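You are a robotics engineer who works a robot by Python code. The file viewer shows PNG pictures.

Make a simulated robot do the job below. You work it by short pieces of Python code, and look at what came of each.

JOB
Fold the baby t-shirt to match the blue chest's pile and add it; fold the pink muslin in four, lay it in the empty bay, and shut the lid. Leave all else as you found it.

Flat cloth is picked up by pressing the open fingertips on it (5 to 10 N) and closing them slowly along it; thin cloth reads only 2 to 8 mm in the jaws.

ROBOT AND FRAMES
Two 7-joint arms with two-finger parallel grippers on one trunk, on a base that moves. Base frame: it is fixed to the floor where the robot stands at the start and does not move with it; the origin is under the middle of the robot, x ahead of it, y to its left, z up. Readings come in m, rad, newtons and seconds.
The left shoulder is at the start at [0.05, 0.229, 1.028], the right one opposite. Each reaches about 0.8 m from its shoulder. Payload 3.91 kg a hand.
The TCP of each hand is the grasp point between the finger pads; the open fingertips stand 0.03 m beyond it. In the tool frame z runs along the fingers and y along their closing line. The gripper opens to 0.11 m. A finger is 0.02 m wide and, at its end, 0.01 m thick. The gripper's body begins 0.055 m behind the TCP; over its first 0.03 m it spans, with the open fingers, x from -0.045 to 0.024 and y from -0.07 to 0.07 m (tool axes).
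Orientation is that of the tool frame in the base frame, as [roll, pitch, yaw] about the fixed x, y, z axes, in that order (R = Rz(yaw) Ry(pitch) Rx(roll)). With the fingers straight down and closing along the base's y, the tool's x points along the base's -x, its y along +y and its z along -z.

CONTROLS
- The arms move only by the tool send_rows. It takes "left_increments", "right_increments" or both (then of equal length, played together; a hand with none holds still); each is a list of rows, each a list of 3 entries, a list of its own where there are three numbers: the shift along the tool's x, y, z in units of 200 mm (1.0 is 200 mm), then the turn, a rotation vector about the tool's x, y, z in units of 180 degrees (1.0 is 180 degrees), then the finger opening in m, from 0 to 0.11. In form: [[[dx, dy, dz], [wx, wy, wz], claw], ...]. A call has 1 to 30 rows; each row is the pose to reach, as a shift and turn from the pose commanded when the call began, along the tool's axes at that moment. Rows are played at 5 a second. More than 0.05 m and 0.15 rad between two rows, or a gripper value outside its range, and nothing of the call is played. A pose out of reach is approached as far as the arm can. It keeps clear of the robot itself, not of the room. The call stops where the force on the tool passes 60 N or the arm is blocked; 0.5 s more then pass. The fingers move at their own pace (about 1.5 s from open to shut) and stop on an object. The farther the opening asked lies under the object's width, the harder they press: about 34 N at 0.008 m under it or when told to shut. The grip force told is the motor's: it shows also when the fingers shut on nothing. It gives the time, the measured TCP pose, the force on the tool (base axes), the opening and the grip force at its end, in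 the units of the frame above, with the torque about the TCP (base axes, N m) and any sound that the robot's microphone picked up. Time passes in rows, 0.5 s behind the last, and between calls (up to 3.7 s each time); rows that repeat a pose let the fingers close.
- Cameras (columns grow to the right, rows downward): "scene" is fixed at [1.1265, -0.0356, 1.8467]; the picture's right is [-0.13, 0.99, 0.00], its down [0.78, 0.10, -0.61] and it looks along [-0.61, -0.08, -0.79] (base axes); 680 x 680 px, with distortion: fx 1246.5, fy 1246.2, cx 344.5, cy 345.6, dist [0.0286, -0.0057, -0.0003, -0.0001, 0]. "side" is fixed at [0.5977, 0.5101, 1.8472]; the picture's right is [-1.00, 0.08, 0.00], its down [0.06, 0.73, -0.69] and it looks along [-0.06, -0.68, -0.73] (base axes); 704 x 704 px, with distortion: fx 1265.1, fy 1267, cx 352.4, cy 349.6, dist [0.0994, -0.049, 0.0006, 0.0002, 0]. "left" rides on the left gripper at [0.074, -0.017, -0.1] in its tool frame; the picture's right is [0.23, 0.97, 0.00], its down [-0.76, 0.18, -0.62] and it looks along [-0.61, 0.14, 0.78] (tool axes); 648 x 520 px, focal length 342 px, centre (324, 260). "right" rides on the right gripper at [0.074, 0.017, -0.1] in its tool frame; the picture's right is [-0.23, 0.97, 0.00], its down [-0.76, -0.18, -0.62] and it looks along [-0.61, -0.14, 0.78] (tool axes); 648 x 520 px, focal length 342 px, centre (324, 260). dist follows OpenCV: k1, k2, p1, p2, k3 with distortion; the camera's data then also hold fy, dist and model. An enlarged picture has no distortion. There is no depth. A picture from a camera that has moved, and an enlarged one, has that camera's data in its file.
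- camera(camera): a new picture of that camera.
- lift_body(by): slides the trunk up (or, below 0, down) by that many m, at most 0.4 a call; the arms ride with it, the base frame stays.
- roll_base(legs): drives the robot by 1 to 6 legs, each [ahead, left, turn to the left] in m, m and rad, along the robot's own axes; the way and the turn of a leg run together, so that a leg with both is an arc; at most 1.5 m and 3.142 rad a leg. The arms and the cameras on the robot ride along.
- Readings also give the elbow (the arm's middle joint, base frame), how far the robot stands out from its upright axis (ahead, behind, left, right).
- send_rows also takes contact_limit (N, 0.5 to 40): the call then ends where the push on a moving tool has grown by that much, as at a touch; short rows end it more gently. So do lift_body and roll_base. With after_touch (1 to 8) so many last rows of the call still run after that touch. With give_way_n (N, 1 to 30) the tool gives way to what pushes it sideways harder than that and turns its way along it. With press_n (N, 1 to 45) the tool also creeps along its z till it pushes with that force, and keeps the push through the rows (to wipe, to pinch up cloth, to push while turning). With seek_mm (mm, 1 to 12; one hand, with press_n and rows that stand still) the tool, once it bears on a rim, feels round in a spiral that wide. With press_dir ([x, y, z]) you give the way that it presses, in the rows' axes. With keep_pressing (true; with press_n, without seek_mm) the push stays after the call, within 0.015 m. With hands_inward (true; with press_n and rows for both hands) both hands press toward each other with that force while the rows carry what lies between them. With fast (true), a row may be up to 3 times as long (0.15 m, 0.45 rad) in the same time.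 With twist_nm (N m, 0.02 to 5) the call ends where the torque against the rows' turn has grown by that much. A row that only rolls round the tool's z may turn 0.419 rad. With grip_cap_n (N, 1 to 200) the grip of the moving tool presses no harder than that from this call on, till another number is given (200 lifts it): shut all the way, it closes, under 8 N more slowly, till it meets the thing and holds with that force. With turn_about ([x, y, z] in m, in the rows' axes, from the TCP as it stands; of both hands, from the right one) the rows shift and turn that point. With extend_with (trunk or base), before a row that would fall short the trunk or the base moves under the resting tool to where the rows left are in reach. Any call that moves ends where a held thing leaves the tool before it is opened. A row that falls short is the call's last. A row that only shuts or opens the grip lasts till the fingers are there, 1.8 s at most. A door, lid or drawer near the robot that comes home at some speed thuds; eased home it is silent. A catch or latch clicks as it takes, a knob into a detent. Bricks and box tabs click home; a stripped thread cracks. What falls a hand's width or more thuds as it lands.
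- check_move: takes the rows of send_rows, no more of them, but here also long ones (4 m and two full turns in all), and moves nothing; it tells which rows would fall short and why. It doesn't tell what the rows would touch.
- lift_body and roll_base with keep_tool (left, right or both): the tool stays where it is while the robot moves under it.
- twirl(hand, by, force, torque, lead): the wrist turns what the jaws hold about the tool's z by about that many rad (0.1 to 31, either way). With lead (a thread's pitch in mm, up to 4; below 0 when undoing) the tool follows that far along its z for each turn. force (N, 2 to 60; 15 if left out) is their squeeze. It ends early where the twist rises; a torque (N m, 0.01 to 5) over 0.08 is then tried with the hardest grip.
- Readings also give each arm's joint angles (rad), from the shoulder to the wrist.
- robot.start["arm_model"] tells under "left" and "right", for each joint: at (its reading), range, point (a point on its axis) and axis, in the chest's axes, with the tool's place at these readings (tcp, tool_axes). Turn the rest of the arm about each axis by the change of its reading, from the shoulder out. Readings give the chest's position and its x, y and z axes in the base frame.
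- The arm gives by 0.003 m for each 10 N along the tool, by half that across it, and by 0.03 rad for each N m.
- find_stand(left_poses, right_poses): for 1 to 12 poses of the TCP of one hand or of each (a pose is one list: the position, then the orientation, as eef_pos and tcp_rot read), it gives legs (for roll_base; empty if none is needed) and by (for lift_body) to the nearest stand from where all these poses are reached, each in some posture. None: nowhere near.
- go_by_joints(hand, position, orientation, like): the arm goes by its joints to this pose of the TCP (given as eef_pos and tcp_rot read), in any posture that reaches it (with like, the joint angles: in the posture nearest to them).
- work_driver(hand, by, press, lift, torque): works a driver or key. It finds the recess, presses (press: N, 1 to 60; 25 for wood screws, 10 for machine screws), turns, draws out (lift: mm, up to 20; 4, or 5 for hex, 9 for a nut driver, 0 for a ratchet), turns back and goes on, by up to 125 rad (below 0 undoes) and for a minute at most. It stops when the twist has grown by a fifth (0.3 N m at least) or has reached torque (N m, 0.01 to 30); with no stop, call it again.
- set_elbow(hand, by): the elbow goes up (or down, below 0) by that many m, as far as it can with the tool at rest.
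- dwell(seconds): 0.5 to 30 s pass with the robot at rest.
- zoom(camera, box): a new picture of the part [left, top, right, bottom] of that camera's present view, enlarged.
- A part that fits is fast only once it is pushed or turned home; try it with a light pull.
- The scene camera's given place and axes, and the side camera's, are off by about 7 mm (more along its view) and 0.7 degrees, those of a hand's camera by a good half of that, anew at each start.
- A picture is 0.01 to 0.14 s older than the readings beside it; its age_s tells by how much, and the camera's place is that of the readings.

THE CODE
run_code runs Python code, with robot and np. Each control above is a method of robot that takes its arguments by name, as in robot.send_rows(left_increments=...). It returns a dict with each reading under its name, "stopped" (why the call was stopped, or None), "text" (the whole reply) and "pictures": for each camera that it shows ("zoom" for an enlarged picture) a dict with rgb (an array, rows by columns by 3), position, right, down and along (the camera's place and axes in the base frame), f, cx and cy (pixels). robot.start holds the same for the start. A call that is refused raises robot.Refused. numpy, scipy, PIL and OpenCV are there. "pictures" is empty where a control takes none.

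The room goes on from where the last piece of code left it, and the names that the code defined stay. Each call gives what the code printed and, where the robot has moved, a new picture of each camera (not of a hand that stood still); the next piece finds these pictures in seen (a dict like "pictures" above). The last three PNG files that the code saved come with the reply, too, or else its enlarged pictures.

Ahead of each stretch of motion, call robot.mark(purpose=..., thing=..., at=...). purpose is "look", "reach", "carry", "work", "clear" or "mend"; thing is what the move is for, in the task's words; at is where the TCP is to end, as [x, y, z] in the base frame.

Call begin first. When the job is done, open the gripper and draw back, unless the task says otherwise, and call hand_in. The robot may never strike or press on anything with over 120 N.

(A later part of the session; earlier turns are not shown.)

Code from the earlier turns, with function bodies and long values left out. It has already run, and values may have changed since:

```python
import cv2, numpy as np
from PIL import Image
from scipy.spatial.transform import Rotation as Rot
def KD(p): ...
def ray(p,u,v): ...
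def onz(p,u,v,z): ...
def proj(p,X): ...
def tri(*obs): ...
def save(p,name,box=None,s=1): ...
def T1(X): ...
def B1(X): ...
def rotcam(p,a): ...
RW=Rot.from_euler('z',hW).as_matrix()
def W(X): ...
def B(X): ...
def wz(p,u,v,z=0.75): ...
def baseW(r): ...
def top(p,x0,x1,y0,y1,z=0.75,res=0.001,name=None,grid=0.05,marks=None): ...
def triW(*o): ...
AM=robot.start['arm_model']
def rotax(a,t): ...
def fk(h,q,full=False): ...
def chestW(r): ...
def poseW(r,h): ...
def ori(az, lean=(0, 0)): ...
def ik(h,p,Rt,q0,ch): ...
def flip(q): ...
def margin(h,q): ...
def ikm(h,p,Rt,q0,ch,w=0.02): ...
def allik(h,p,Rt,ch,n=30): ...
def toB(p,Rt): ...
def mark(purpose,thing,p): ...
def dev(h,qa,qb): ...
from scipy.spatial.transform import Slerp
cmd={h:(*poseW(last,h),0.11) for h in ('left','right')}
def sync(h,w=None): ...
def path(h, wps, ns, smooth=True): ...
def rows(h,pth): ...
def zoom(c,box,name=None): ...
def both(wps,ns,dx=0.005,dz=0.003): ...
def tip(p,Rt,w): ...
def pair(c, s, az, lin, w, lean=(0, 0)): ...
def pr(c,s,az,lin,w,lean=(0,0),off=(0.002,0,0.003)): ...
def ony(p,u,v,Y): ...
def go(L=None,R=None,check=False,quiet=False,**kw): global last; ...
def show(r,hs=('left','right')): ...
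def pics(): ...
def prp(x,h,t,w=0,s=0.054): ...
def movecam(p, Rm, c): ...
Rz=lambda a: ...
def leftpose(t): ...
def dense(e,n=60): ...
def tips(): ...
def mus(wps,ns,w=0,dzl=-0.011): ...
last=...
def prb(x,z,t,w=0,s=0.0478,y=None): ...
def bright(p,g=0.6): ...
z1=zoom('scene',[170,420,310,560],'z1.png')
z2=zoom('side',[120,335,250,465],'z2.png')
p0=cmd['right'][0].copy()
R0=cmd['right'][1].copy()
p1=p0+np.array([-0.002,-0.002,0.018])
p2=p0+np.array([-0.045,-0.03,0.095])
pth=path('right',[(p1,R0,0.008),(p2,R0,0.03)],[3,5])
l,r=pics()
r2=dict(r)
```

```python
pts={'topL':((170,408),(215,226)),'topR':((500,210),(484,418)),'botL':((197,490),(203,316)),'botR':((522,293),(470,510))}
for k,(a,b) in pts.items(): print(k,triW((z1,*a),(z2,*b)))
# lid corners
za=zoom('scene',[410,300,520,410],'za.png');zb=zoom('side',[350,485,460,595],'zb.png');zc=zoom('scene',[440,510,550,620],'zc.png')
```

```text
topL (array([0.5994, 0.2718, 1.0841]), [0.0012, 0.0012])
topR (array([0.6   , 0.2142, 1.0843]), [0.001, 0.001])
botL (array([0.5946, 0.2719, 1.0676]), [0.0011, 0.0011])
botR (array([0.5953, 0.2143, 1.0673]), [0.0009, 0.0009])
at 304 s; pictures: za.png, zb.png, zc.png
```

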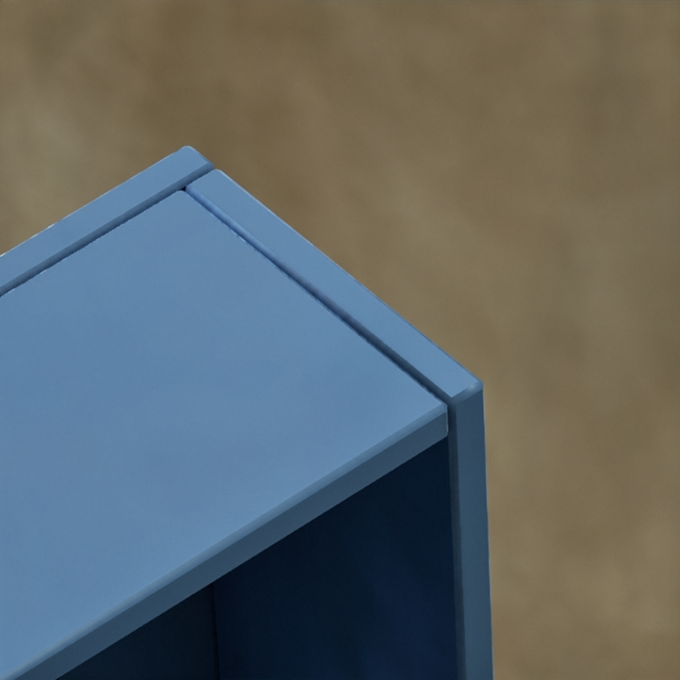

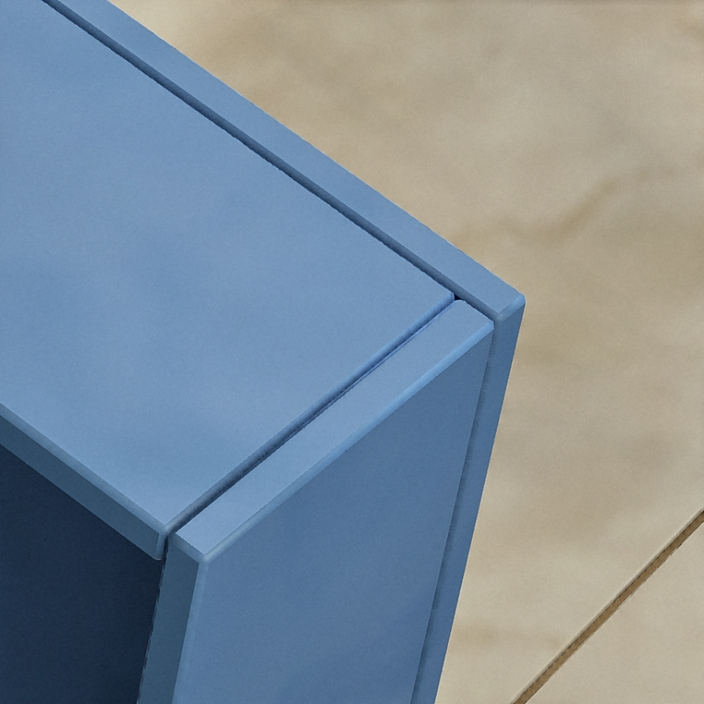

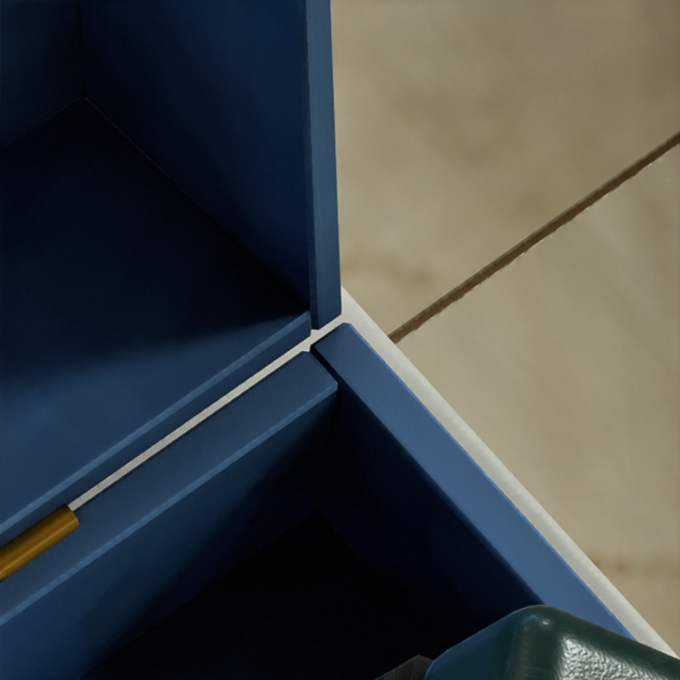

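```python
H=np.array([0.546,0.243,0.806])
def lidpt(th,r_,n_,H_=None):
    H_=H if H_ is None else H_
    t=np.radians(th);return H_+r_*np.array([-np.cos(t),0,np.sin(t)])+n_*np.array([np.sin(t),0,np.cos(t)])
def lidpose(th,el,w,r_=0.280,n_=0.0115,d=0.005,H_=None):
    Rt=ori(180,(90-el,0));return tip(lidpt(th,r_,n_,H_)+d*Rt[:,2],Rt,w)
ch=chestW(last);print(ch[0])
for h in ('right','left'):
    for e0,e1 in ((20,40),(28,45),(35,50)):
        q=np.array(last[h+'_joint angles']);print(h,e0,e1)
        for th in (98.6,80,60,40,20,0):
            el=e1+(e0-e1)*th/98.6
            p,Rt,_=lidpose(th,el,0.05)
            q,ep,er,elb=ikm(h,p,Rt,q,ch)
            print('  ',th,round(el),p.round(3),round(ep,4),round(er,3),q.round(2),elb.round(2))
print(AM['right']['range'])
```

```text
8 [0.394 0.243 1.066] 0.0 0.0 [ 1.85  0.31 -1.49  1.7   0.84 -1.3   1.28] [[-0.15  0.17  1.03]
 [-0.17  0.11  1.03]
 [-0.09  0.07  1.05]
 [ 0.1  -0.03  1.11]
 [ 0.15  0.05  1.13]
 [ 0.23  0.24  1.15]
 [ 0.27  0.24  1.13]]
   40 32 [0.318 0.243 1.008] 0.0 0.0 [ 1.89  0.39 -1.61  2.03  0.85 -1.39  1.52] [[-0.15  0.17  1.03]
 [-0.17  0.11  1.03]
 [-0.09  0.06  1.05]
 [ 0.08 -0.05  1.12]
 [ 0.12  0.04  1.12]
 [ 0.16  0.24  1.11]
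 [ 0.2   0.24  1.08]]
   20 36 [0.267 0.243 0.927] 0.0 0.0 [ 1.77  0.4  -1.71  2.22  0.73 -1.47  1.7 ] [[-0.15  0.17  1.03]
 [-0.17  0.11  1.03]
 [-0.09  0.06  1.05]
 [ 0.09 -0.05  1.08]
 [ 0.11  0.04  1.07]
 [ 0.11  0.24  1.04]
 [ 0.16  0.24  1.01]]
   0 40 [0.247 0.243 0.834] 0.0 0.0 [ 1.4   0.41 -1.69  2.22  0.46 -1.55  1.63] [[-0.15  0.17  1.03]
 [-0.17  0.11  1.03]
 [-0.09  0.06  1.01]
 [ 0.09 -0.06  0.98]
 [ 0.11  0.04  0.97]
 [ 0.1   0.24  0.96]
 [ 0.14  0.24  0.92]]
right 28 45
   98.6 28 [0.577 0.243 1.093] 0.0002 0.001 [ 1.82 -0.3  -1.33  0.29  1.03 -0.84  0.49] [[-0.15  0.17  1.03]
 [-0.17  0.11  1.03]
 [-0.08  0.12  1.05]
 [ 0.13  0.16  1.1 ]
 [ 0.23  0.17  1.13]
 [ 0.41  0.24  1.18]
 [ 0.46  0.24  1.16]]
   80 31 [0.487 0.243 1.097] 0.0 0.0 [ 1.83  0.09 -1.4   1.14  0.94 -1.17  0.92] [[-0.15  0.17  1.03]
 [-0.17  0.11  1.03]
 [-0.08  0.08  1.05]
 [ 0.12  0.04  1.11]
 [ 0.2   0.09  1.14]
 [ 0.32  0.24  1.2 ]
 [ 0.37  0.24  1.17]]
   60 35 [0.395 0.243 1.068] 0.0 0.0 [ 1.91  0.28 -1.51  1.61  1.02 -1.3   1.2 ] [[-0.15  0.17  1.03]
 [-0.17  0.11  1.03]
 [-0.09  0.07  1.06]
 [ 0.1  -0.02  1.13]
 [ 0.15  0.06  1.15]
 [ 0.24  0.24  1.18]
 [ 0.28  0.24  1.15]]
   40 38 [0.319 0.243 1.01 ] 0.0 0.0 [ 1.93  0.38 -1.61  1.96  1.02 -1.37  1.45] [[-0.15  0.17  1.03]
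 [-0.17  0.11  1.03]
 [-0.09  0.06  1.06]
 [ 0.08 -0.04  1.13]
 [ 0.12  0.04  1.13]
 [ 0.17  0.24  1.13]
 [ 0.21  0.24  1.09]]
   20 42 [0.268 0.243 0.929] 0.0 0.0 [ 1.82  0.4  -1.7   2.17  0.89 -1.42  1.65] [[-0.15  0.17  1.03]
 [-0.17  0.11  1.03]
 [-0.09  0.06  1.05]
 [ 0.09 -0.05  1.1 ]
 [ 0.11  0.04  1.09]
 [ 0.13  0.24  1.06]
 [ 0.17  0.24  1.02]]
   0 45 [0.248 0.243 0.835] 0.0 0.0 [ 1.5   0.4  -1.72  2.19  0.63 -1.5   1.65] [[-0.15  0.17  1.03]
 [-0.17  0.11  1.03]
 [-0.09  0.06  1.02]
 [ 0.1  -0.06  1.01]
 [ 0.11  0.04  0.99]
 [ 0.11  0.24  0.97]
 [ 0.15  0.24  0.93]]
right 35 50
   98.6 35 [0.579 0.243 1.095] 0.0112 0.041 [ 1.85 -0.36 -1.24  0.14  1.09 -0.9   0.35] [[-0.15  0.17  1.03]
 [-0.17  0.11  1.03]
 [-0.08  0.13  1.05]
 [ 0.13  0.18  1.11]
 [ 0.22  0.18  1.14]
 [ 0.41  0.24  1.2 ]
 [ 0.45  0.24  1.17]]
   80 38 [0.489 0.243 1.099] 0.0 0.0 [ 1.88  0.04 -1.42  1.    1.11 -1.21  0.81] [[-0.15  0.17  1.03]
 [-0.17  0.11  1.03]
 [-0.08  0.09  1.06]
 [ 0.12  0.05  1.12]
 [ 0.2   0.1   1.16]
 [ 0.34  0.24  1.22]
 [ 0.38  0.24  1.18]]
   60 41 [0.397 0.243 1.071] 0.0 0.0 [ 1.95  0.25 -1.52  1.52  1.17 -1.32  1.12] [[-0.15  0.17  1.03]
 [-0.17  0.11  1.03]
 [-0.09  0.07  1.06]
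 [ 0.1  -0.01  1.14]
 [ 0.16  0.07  1.16]
 [ 0.25  0.24  1.19]
 [ 0.3   0.24  1.16]]
   40 44 [0.321 0.243 1.012] 0.0 0.0 [ 1.96  0.36 -1.61  1.88  1.16 -1.36  1.38] [[-0.15  0.17  1.03]
 [-0.17  0.11  1.03]
 [-0.1   0.06  1.06]
 [ 0.08 -0.04  1.14]
 [ 0.13  0.05  1.15]
 [ 0.18  0.24  1.14]
 [ 0.22  0.24  1.11]]
   20 47 [0.27  0.243 0.931] 0.0 0.0 [ 1.85  0.4  -1.69  2.11  1.03 -1.39  1.58] [[-0.15  0.17  1.03]
 [-0.17  0.11  1.03]
 [-0.09  0.06  1.05]
 [ 0.09 -0.05  1.11]
 [ 0.12  0.04  1.1 ]
 [ 0.14  0.24  1.07]
 [ 0.18  0.24  1.03]]
   0 50 [0.25  0.243 0.837] 0.0 0.0 [ 1.57  0.4  -1.73  2.15  0.77 -1.45  1.63] [[-0.15  0.17  1.03]
 [-0.17  0.11  1.03]
 [-0.09  0.06  1.03]
 [ 0.1  -0.05  1.02]
 [ 0.12  0.04  1.01]
 [ 0.13  0.24  0.98]
 [ 0.16  0.24  0.94]]
left 20 40
   98.6 20 [0.576 0.243 1.09 ] 0.0 0.0 [ 1.71  0.05 -1.35  0.86  0.47 -1.2   1.11] [[-0.08  0.5   1.03]
 [-0.06  0.56  1.03]
 [ 0.03  0.54  1.04]
 [ 0.24  0.48  1.08]
 [ 0.3   0.41  1.1 ]
 [ 0.4   0.24  1.15]
 [ 0.45  0.24  1.14]]
   80 24 [0.486 0.243 1.094] 0.0 0.0 [ 1.88  0.19 -1.56  1.3   0.72 -1.44  1.35] [[-0.08  0.5   1.03]
 [-0.06  0.56  1.03]
 [ 0.03  0.56  1.06]
 [ 0.23  0.53  1.12]
 [ 0.27  0.44  1.14]
 [ 0.31  0.24  1.17]
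 [ 0.36  0.24  1.15]]
   60 28 [0.394 0.243 1.066] 0.0 0.0 [ 2.07  0.22 -1.75  1.64  0.97 -1.55  1.65] [[-0.08  0.5   1.03]
 [-0.06  0.56  1.03]
 [ 0.02  0.56  1.07]
 [ 0.21  0.54  1.17]
 [ 0.23  0.45  1.17]
 [ 0.23  0.24  1.15]
 [ 0.27  0.24  1.13]]
   40 32 [0.318 0.243 1.008] 0.0 0.0 [ 2.14  0.16 -1.85  1.88  1.1  -1.59  1.94] [[-0.08  0.5   1.03]
 [-0.06  0.56  1.03]
 [ 0.02  0.56  1.08]
 [ 0.2   0.53  1.19]
 [ 0.2   0.43  1.17]
 [ 0.16  0.24  1.11]
 [ 0.2   0.24  1.08]]
   20 36 [0.267 0.243 0.927] 0.0 0.0 [ 2.04  0.07 -1.91  2.01  1.08 -1.62  2.18] [[-0.08  0.5   1.03]
 [-0.06  0.56  1.03]
 [ 0.02  0.55  1.07]
 [ 0.21  0.5   1.16]
 [ 0.19  0.41  1.13]
 [ 0.11  0.24  1.04]
 [ 0.16  0.24  1.01]]
   0 40 [0.247 0.243 0.834] 0.0 0.0 [ 1.75  0.04 -1.95  2.    0.88 -1.7   2.26] [[-0.08  0.5   1.03]
 [-0.06  0.56  1.03]
 [ 0.03  0.54  1.04]
 [ 0.24  0.48  1.08]
 [ 0.2   0.4   1.04]
 [ 0.1   0.24  0.96]
 [ 0.14  0.24  0.92]]
left 28 45
   98.6 28 [0.577 0.243 1.093] 0.0 0.0 [ 1.78 -0.02 -1.37  0.69  0.67 -1.21  0.99] [[-0.08  0.5   1.03]
 [-0.06  0.56  1.03]
 [ 0.03  0.54  1.05]
 [ 0.23  0.47  1.1 ]
 [ 0.3   0.4   1.12]
 [ 0.41  0.24  1.18]
 [ 0.46  0.24  1.16]]
   80 31 [0.487 0.243 1.097] 0.0 0.0 [ 1.93  0.16 -1.57  1.2   0.9  -1.43  1.27] [[-0.08  0.5   1.03]
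 [-0.06  0.56  1.03]
 [ 0.02  0.55  1.06]
 [ 0.23  0.52  1.14]
 [ 0.27  0.44  1.16]
 [ 0.32  0.24  1.2 ]
 [ 0.37  0.24  1.17]]
   60 35 [0.395 0.243 1.068] 0.0 0.0 [ 2.09  0.21 -1.73  1.57  1.11 -1.52  1.58] [[-0.08  0.5   1.03]
 [-0.06  0.56  1.03]
 [ 0.02  0.56  1.07]
 [ 0.21  0.54  1.18]
 [ 0.23  0.45  1.18]
 [ 0.24  0.24  1.18]
 [ 0.28  0.24  1.15]]
   40 38 [0.319 0.243 1.01 ] 0.0 0.0 [ 2.14  0.18 -1.81  1.83  1.2  -1.55  1.86] [[-0.08  0.5   1.03]
 [-0.06  0.56  1.03]
 [ 0.02  0.56  1.08]
 [ 0.2   0.54  1.19]
 [ 0.2   0.44  1.18]
 [ 0.17  0.24  1.13]
 [ 0.21  0.24  1.09]]
   20 42 [0.268 0.243 0.929] 0.0 0.0 [ 2.04  0.11 -1.88  1.98  1.16 -1.57  2.11] [[-0.08  0.5   1.03]
 [-0.06  0.56  1.03]
 [ 0.02  0.55  1.07]
 [ 0.21  0.51  1.16]
 [ 0.2   0.42  1.13]
 [ 0.13  0.24  1.06]
 [ 0.17  0.24  1.02]]
   0 45 [0.248 0.243 0.835] 0.0 0.0 [ 1.76  0.08 -1.92  1.99  0.96 -1.64  2.21] [[-0.08  0.5   1.03]
 [-0.06  0.56  1.03]
 [ 0.03  0.54  1.05]
 [ 0.24  0.49  1.08]
 [ 0.21  0.41  1.05]
 [ 0.11  0.24  0.97]
 [ 0.15  0.24  0.93]]
left 35 50
   98.6 35 [0.579 0.243 1.095] 0.0001 0.0 [ 1.84 -0.13 -1.34  0.42  0.82 -1.2   0.82] [[-0.08  0.5   1.03]
 [-0.06  0.56  1.03]
 [ 0.02  0.53  1.05]
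 [ 0.21  0.43  1.11]
 [ 0.29  0.38  1.14]
 [ 0.42  0.24  1.2 ]
 [ 0.47  0.24  1.17]]
   80 38 [0.489 0.243 1.099] 0.0 0.0 [ 1.96  0.12 -1.57  1.08  1.05 -1.44  1.18] [[-0.08  0.5   1.03]
 [-0.06  0.56  1.03]
 [ 0.02  0.55  1.06]
 [ 0.22  0.51  1.15]
 [ 0.27  0.43  1.17]
 [ 0.34  0.24  1.22]
 [ 0.38  0.24  1.18]]
   60 41 [0.397 0.243 1.071] 0.0 0.0 [ 2.1   0.2  -1.72  1.49  1.23 -1.51  1.5 ] [[-0.08  0.5   1.03]
 [-0.06  0.56  1.03]
 [ 0.02  0.56  1.07]
 [ 0.21  0.54  1.18]
 [ 0.23  0.45  1.19]
 [ 0.25  0.24  1.2 ]
 [ 0.3   0.24  1.16]]
   40 44 [0.321 0.243 1.012] 0.0 0.0 [ 2.14  0.2  -1.79  1.77  1.3  -1.53  1.79] [[-0.08  0.5   1.03]
 [-0.06  0.56  1.03]
 [ 0.02  0.56  1.08]
 [ 0.2   0.54  1.19]
 [ 0.21  0.44  1.18]
 [ 0.18  0.24  1.14]
 [ 0.22  0.24  1.11]]
   20 47 [0.27  0.243 0.931] 0.0 0.0 [ 2.04  0.14 -1.85  1.94  1.25 -1.53  2.04] [[-0.08  0.5   1.03]
 [-0.06  0.56  1.03]
 [ 0.02  0.55  1.07]
 [ 0.21  0.52  1.16]
 [ 0.2   0.42  1.14]
 [ 0.14  0.24  1.07]
 [ 0.18  0.24  1.03]]
   0 50 [0.25  0.243 0.837] 0.0 0.0 [ 1.77  0.11 -1.89  1.97  1.04 -1.58  2.15] [[-0.08  0.5   1.03]
 [-0.06  0.56  1.03]
 [ 0.03  0.55  1.05]
 [ 0.24  0.5   1.08]
 [ 0.22  0.41  1.05]
 [ 0.13  0.24  0.98]
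 [ 0.16  0.24  0.94]]
[[-1.15192, 2.96706], [-0.40143, 2.56563], [-2.56563, 2.56563], [0.03491, 2.51327], [-2.86234, 2.86234], [-2.00713, 2.00713], [-3.00197, 3.00197]]
at 304 s; pictures: none, as the robot has not moved
```

```python
EL0=21
pg,Rg,_=lidpose(98.6,EL0,0.09)
ppre=pg-0.035*Rg[:,2]
Rmid=Slerp([0,1],Rot.from_matrix([cmd['right'][1],Rg]))(0.6).as_matrix()
Rp=path('right',[(np.array([0.435,0.215,1.05]),Rmid,0.07),(ppre,Rg,0.09)],[8,7])
RL=ori(122,(17,-28));pl=tip((0.30,0.60,0.96),RL,0.06)
Lp=path('left',[pl],[15])
go(Lp,Rp,check=True)
print(pg,ppre)
```

```text
every row is in reach
[0.5759 0.243  1.0901] [0.5432 0.243  1.1026]
at 304 s; pictures: scene, side
```

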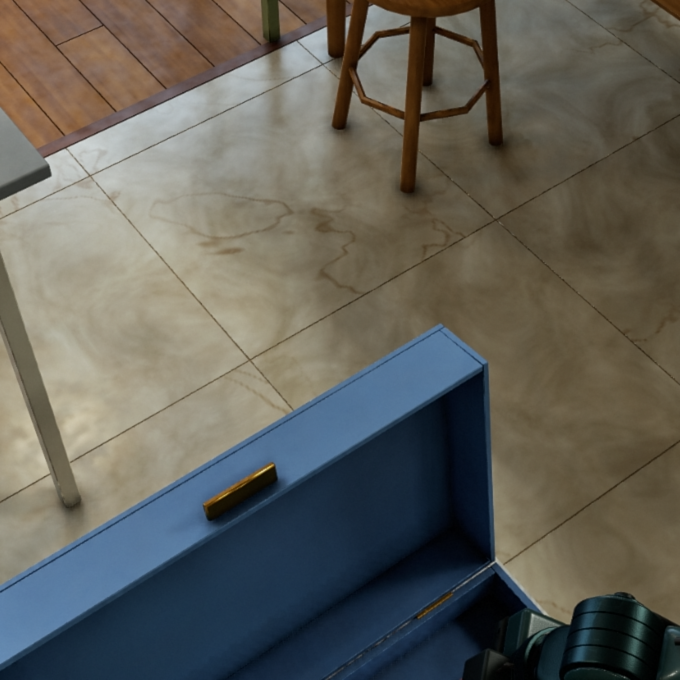

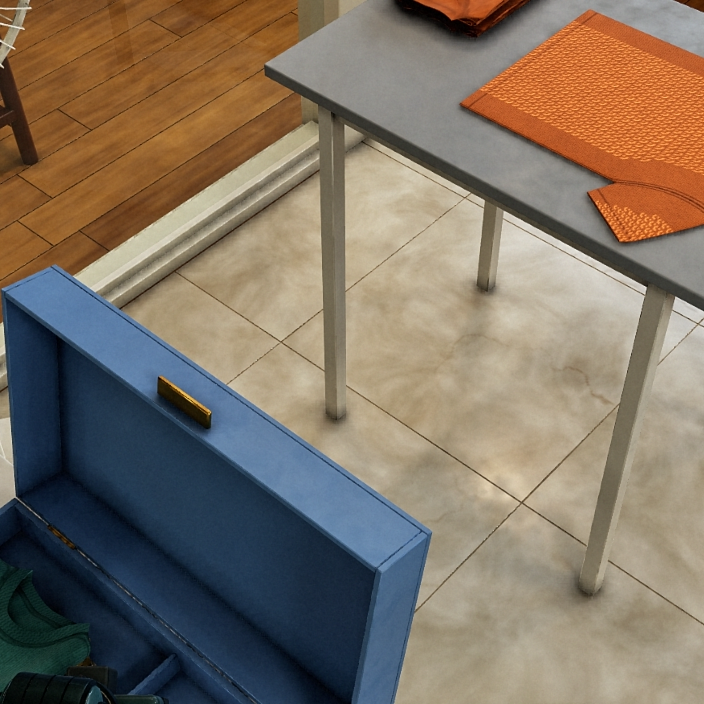

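```python
lA,rA=pics()
mark('reach','lid',ppre)
go(Lp,Rp)
l,r=pics()
Image.fromarray(bright(r)).resize((1296,1040),Image.LANCZOS).save('r_now.png')
Image.fromarray(bright(l)[::-1,::-1]).resize((1296,1040),Image.LANCZOS).save('l_now.png')
```

```text
t 307.8 stopped: None
left p [0.2915 0.6136 0.9855] az 122.2 z [ 0.28 -0.46 -0.84] F [0.1 0.  0.4] w 0.0594 gf 0.0 q [ 1.93  1.62 -1.51  2.04  1.94 -1.41 -0.31]
right p [0.5436 0.244  1.1018] az -179.3 z [ 0.93  0.01 -0.36] F [-1.5  0.4 -1.3] w 0.0904 gf 0.0 q [ 1.96 -0.02 -1.78  0.9   1.07 -0.79  1.04]
at 308 s; pictures: scene, right, left, side, r_now.png, l_now.png
```

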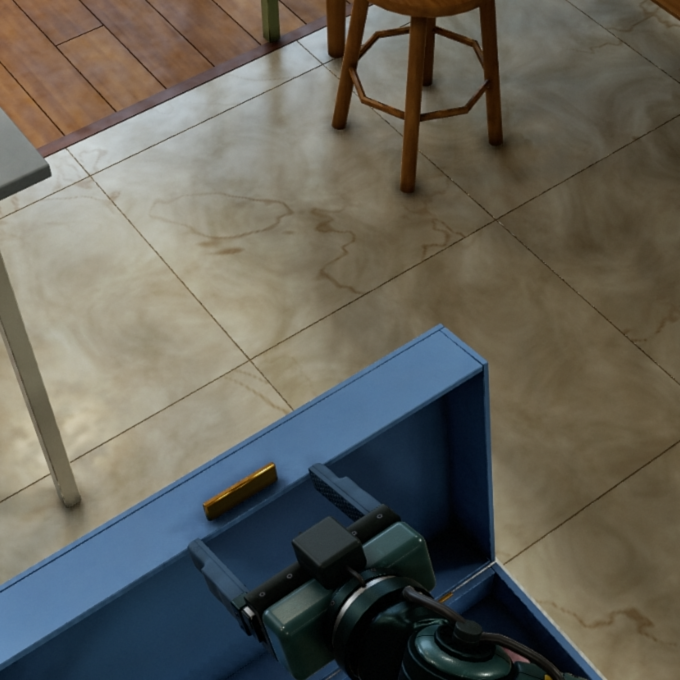

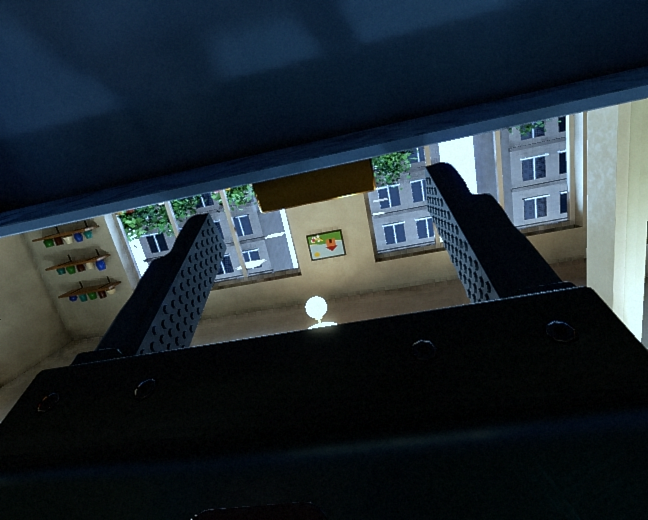

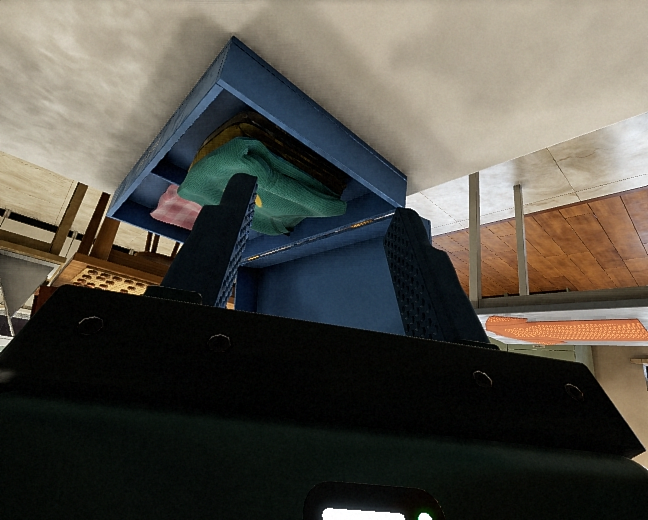

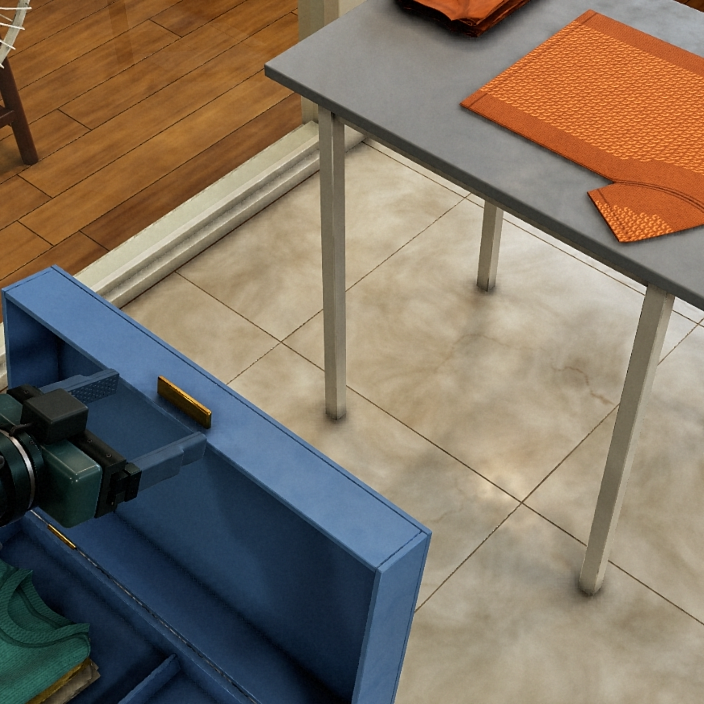

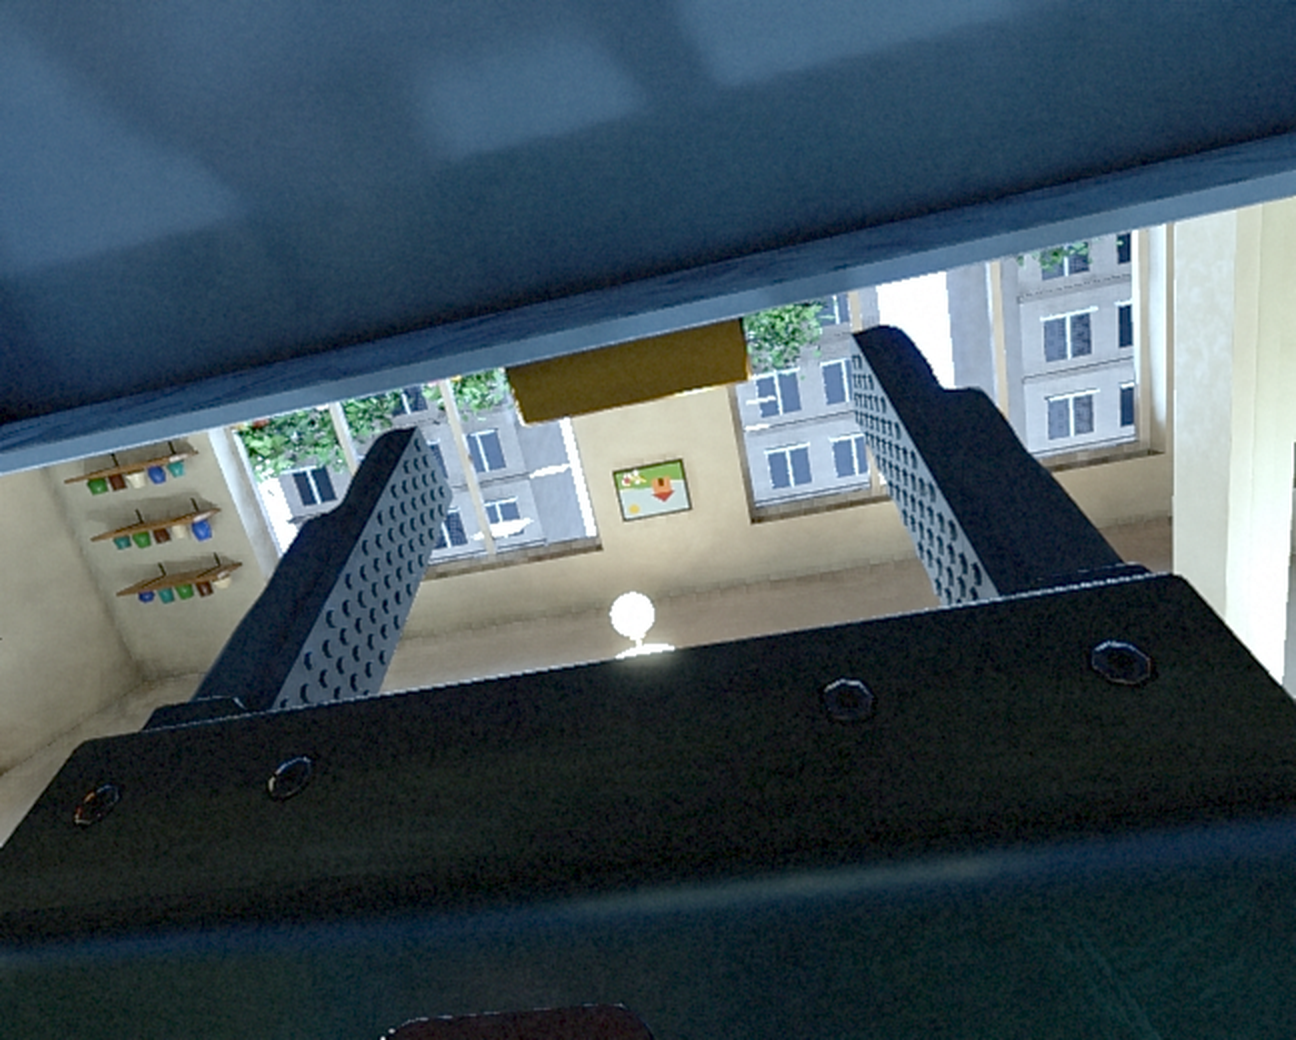

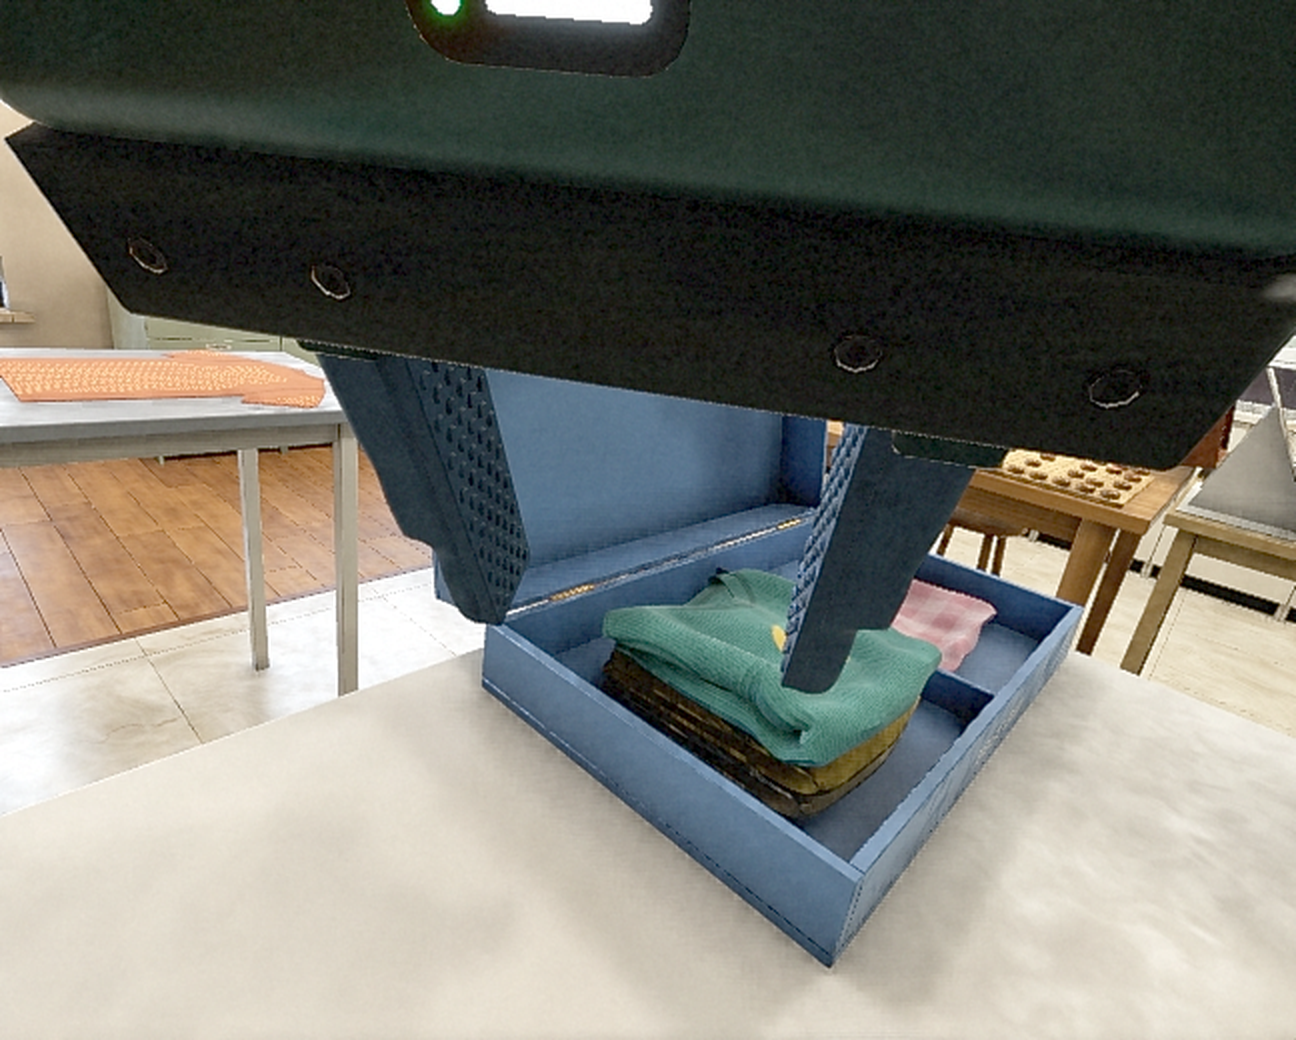

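```python
z3=zoom('scene',[175,430,355,610],'z3.png');z4=zoom('side',[80,335,250,505],'z4.png')
z5=zoom('left',[100,20,420,300]);Image.fromarray(bright(z5)[::-1,::-1]).save('z5.png')
pm,Rm=poseW(last,'right')
for s in (1,-1):
    for x in (-0.01,0.01):
        P=pm+Rm@np.array([x,s*0.0452,0.03]);print(s,x,P.round(4),proj(z3,B(P)).round(1),proj(z4,B(P)).round(1),(2*proj(r,B(P))).round(1))
```

```text
1 -0.01 [0.5749 0.2894 1.1001] [[ 97.2 385.9]] [[167.1 136.6]] [[861.8 412.3]]
1 0.01 [0.5676 0.2893 1.0815] [[127.8 464.9]] [[151.6 222. ]] [[858.  326.6]]
-1 -0.01 [0.5755 0.199  1.1003] [[509.3 134.2]] [[491.6 376.3]] [[473.1 488.5]]
-1 0.01 [0.5682 0.1989 1.0817] [[533.7 213.5]] [[472.2 462.9]] [[438.1 416.5]]
at 308 s; pictures: z3.png, z4.png, z5.png
```

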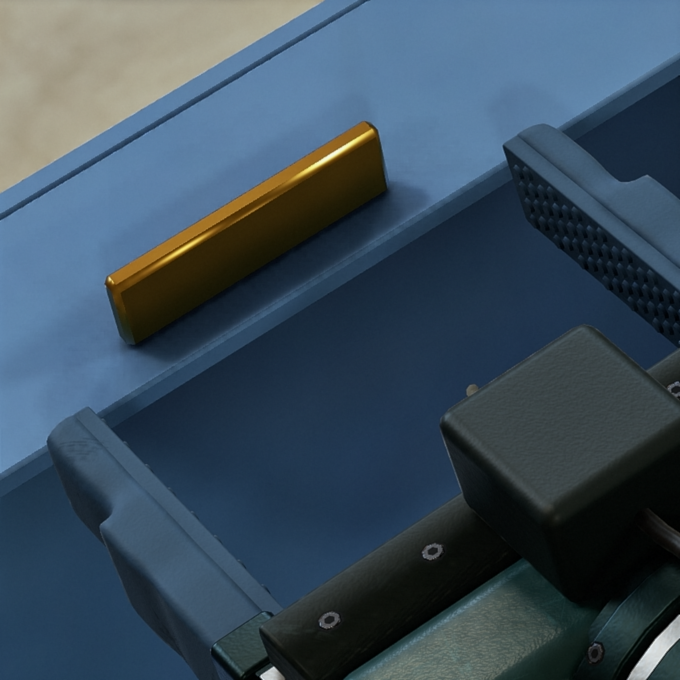

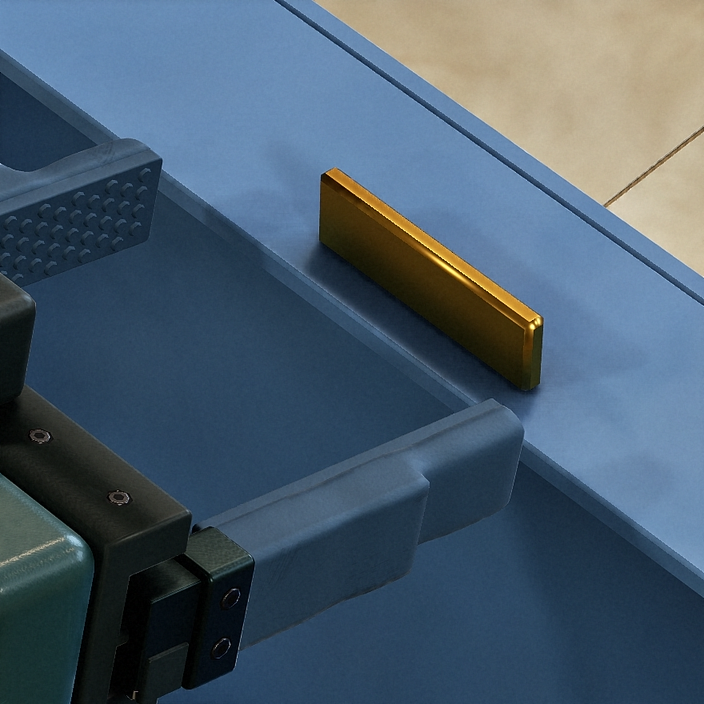

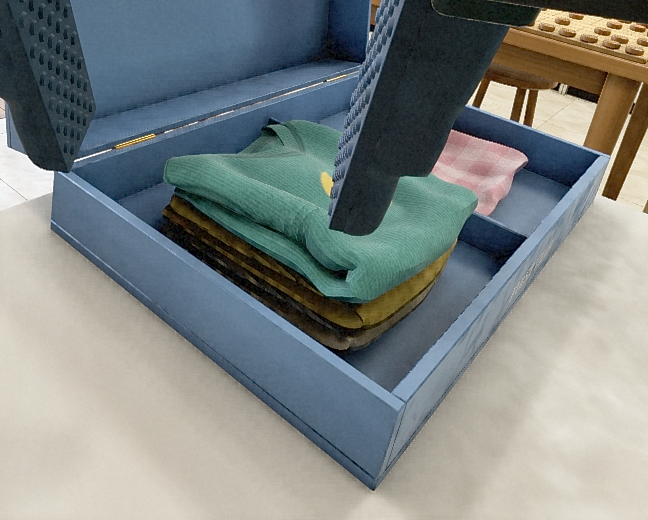

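```python
a,e=triW((z3,89,407),(z4,162,159));print('finger +Y top',a,e,'told',(pm+Rm@[-0.01,0.0452,0.03]).round(4))
b,e=triW((z3,503,146),(z4,492,399));print('finger -Y top',b,e,'told',(pm+Rm@[-0.01,-0.0452,0.03]).round(4))
for k,(u,v) in {'topL':((110,280),(331,172)),'topR':((370,124),(537,318)),'botL':((133,344),(320,240)),'botR':((387,190),(525,389))}.items(): print(k,triW((z3,*u),(z4,*v)))
# tab from right camera: outer front corners, on Y planes
for (u,v) in ((526/2,422/2),(749/2,380/2)):
    o,d=ray(r,u,v);o=W(o);d=RW.T@d;print('hand cam, at X=0.598',(o+d*(0.598-o[0])/d[0]).round(4))
# hinge in the fixed cams: corners of lid
print('lid rim corner -Y',triW((za,482,385),(zb,205,557)),'outer',triW((za,189,147),(zb,524,297)))
zd=zoom('side',[0,460,110,570],'zd.png');ze=zoom('scene',[400,560,510,670],'ze.png');zf=zoom('side',[180,620,264,704],'zf.png')
```

```text
finger +Y top [0.5748 0.2914 1.0932] [0.0008, 0.0008] told [0.5749 0.2894 1.1001]
finger -Y top [0.5762 0.1995 1.0941] [0.001, 0.001] told [0.5755 0.199  1.1003]
topL (array([0.6001, 0.2722, 1.0834]), [0.0012, 0.0012])
topR (array([0.6003, 0.2141, 1.0846]), [0.0009, 0.0009])
botL (array([0.5948, 0.2722, 1.0676]), [0.001, 0.001])
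botR (array([0.5954, 0.2143, 1.0675]), [0.0008, 0.0008])
hand cam, at X=0.598 [0.598  0.2091 1.0901]
hand cam, at X=0.598 [0.598  0.2677 1.0911]
lid rim corner -Y (array([0.5877, 0.0217, 1.0691]), [0.0013, 0.0013]) outer (array([0.6457, 0.0221, 1.0585]), [0.0015, 0.0015])
at 308 s; pictures: zd.png, ze.png, zf.png
```

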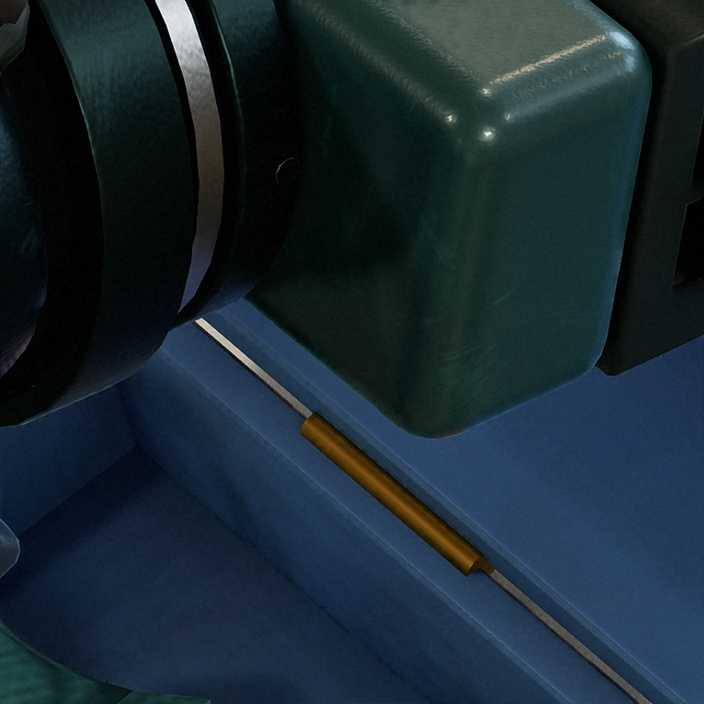

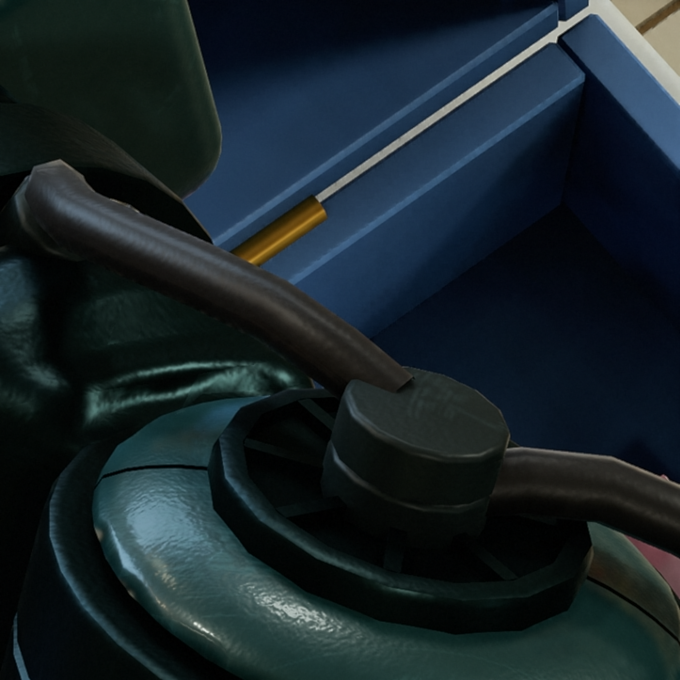

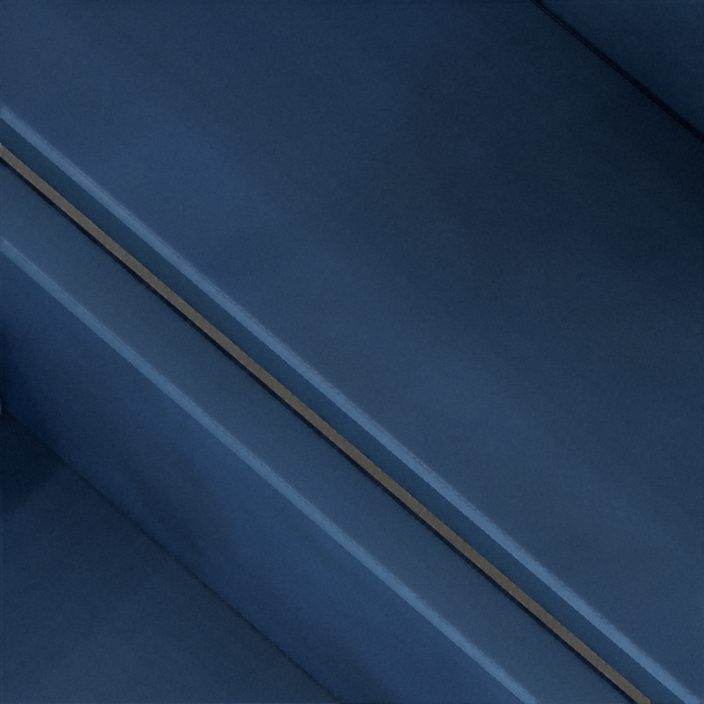

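```python
def plane2d(p,uvs):
    # points on a line parallel to Y: give origin and direction in XZ
    out=[]
    for u,v in uvs:
        o,d=ray(p,u,v);o=W(o);d=RW.T@d;out.append((o[[0,2]],d[[0,2]]/np.linalg.norm(d[[0,2]])))
    return out
obs={'scene':plane2d(ze,[(320,207),(245,258)]),'side':plane2d(zd,[(309,422),(478,566)]),'rA':plane2d(rA,[(207/2,405/2),(338/2,430/2),(900/2,549/2)]),'l':plane2d(z5,[(647-116,519-147),(647-155,519-135)])}
for k,v in obs.items():
    for o,d in v: print(k,o.round(3),d.round(4),'X at z=.803/.806/.809',[round(o[0]+d[0]*(z-o[1])/d[1],4) for z in (0.803,0.806,0.809)])
print(ony(zc,343,320,0.0217))
```

```text
scene [0.178 1.847] [ 0.3315 -0.9435] X at z=.803/.806/.809 [np.float64(0.5445), np.float64(0.5435), np.float64(0.5424)]
scene [0.178 1.847] [ 0.3315 -0.9435] X at z=.803/.806/.809 [np.float64(0.5445), np.float64(0.5434), np.float64(0.5424)]
side [0.192 1.847] [ 0.3159 -0.9488] X at z=.803/.806/.809 [np.float64(0.5396), np.float64(0.5386), np.float64(0.5376)]
side [0.192 1.847] [ 0.3162 -0.9487] X at z=.803/.806/.809 [np.float64(0.5401), np.float64(0.5391), np.float64(0.5381)]
rA [0.322 0.958] [ 0.8417 -0.5399] X at z=.803/.806/.809 [np.float64(0.5633), np.float64(0.5586), np.float64(0.5539)]
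rA [0.322 0.958] [ 0.8405 -0.5417] X at z=.803/.806/.809 [np.float64(0.5621), np.float64(0.5575), np.float64(0.5528)]
rA [0.322 0.958] [ 0.8449 -0.5349] X at z=.803/.806/.809 [np.float64(0.5665), np.float64(0.5617), np.float64(0.557)]
l [0.215 1.03 ] [ 0.8286 -0.5598] X at z=.803/.806/.809 [np.float64(0.551), np.float64(0.5465), np.float64(0.5421)]
l [0.215 1.03 ] [ 0.8284 -0.5601] X at z=.803/.806/.809 [np.float64(0.5507), np.float64(0.5463), np.float64(0.5418)]
[0.542  0.0217 0.8147]
at 308 s; pictures: none, as the robot has not moved
```

```python
H=np.array([0.542,0.2415,0.8105]);TH0=100.0;RG=0.2845;NG=0.0085;DG=0.008
print(lidpt(TH0,0.2864,NG))
pg,Rg,_=lidpose(TH0,EL0,0.07,RG,NG,DG);print(pg)
mark('reach','lid',pg)
Rp=path('right',[(pg,Rg,0.072)],[4])+[(pg,Rg,0.0)]*3
go(None,Rp,check=True)
go(None,Rp,grip_cap_n=12)
z3=zoom('scene',[175,430,325,580],'z3.png');z4=zoom('side',[110,335,260,485],'z4.png')
```

```text
[0.6001 0.2415 1.0911]
[0.5792 0.2415 1.0971]
every row is in reach
t 310.9 stopped: None
right p [0.5793 0.2418 1.0965] az -179.6 z [ 0.93  0.   -0.37] F [-1.6  0.6 -1.1] w 0.0599 gf 10.1 q [ 1.87 -0.18 -1.72  0.53  1.17 -0.71  0.78]
at 311 s; pictures: scene, right, side, z3.png, z4.png
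```

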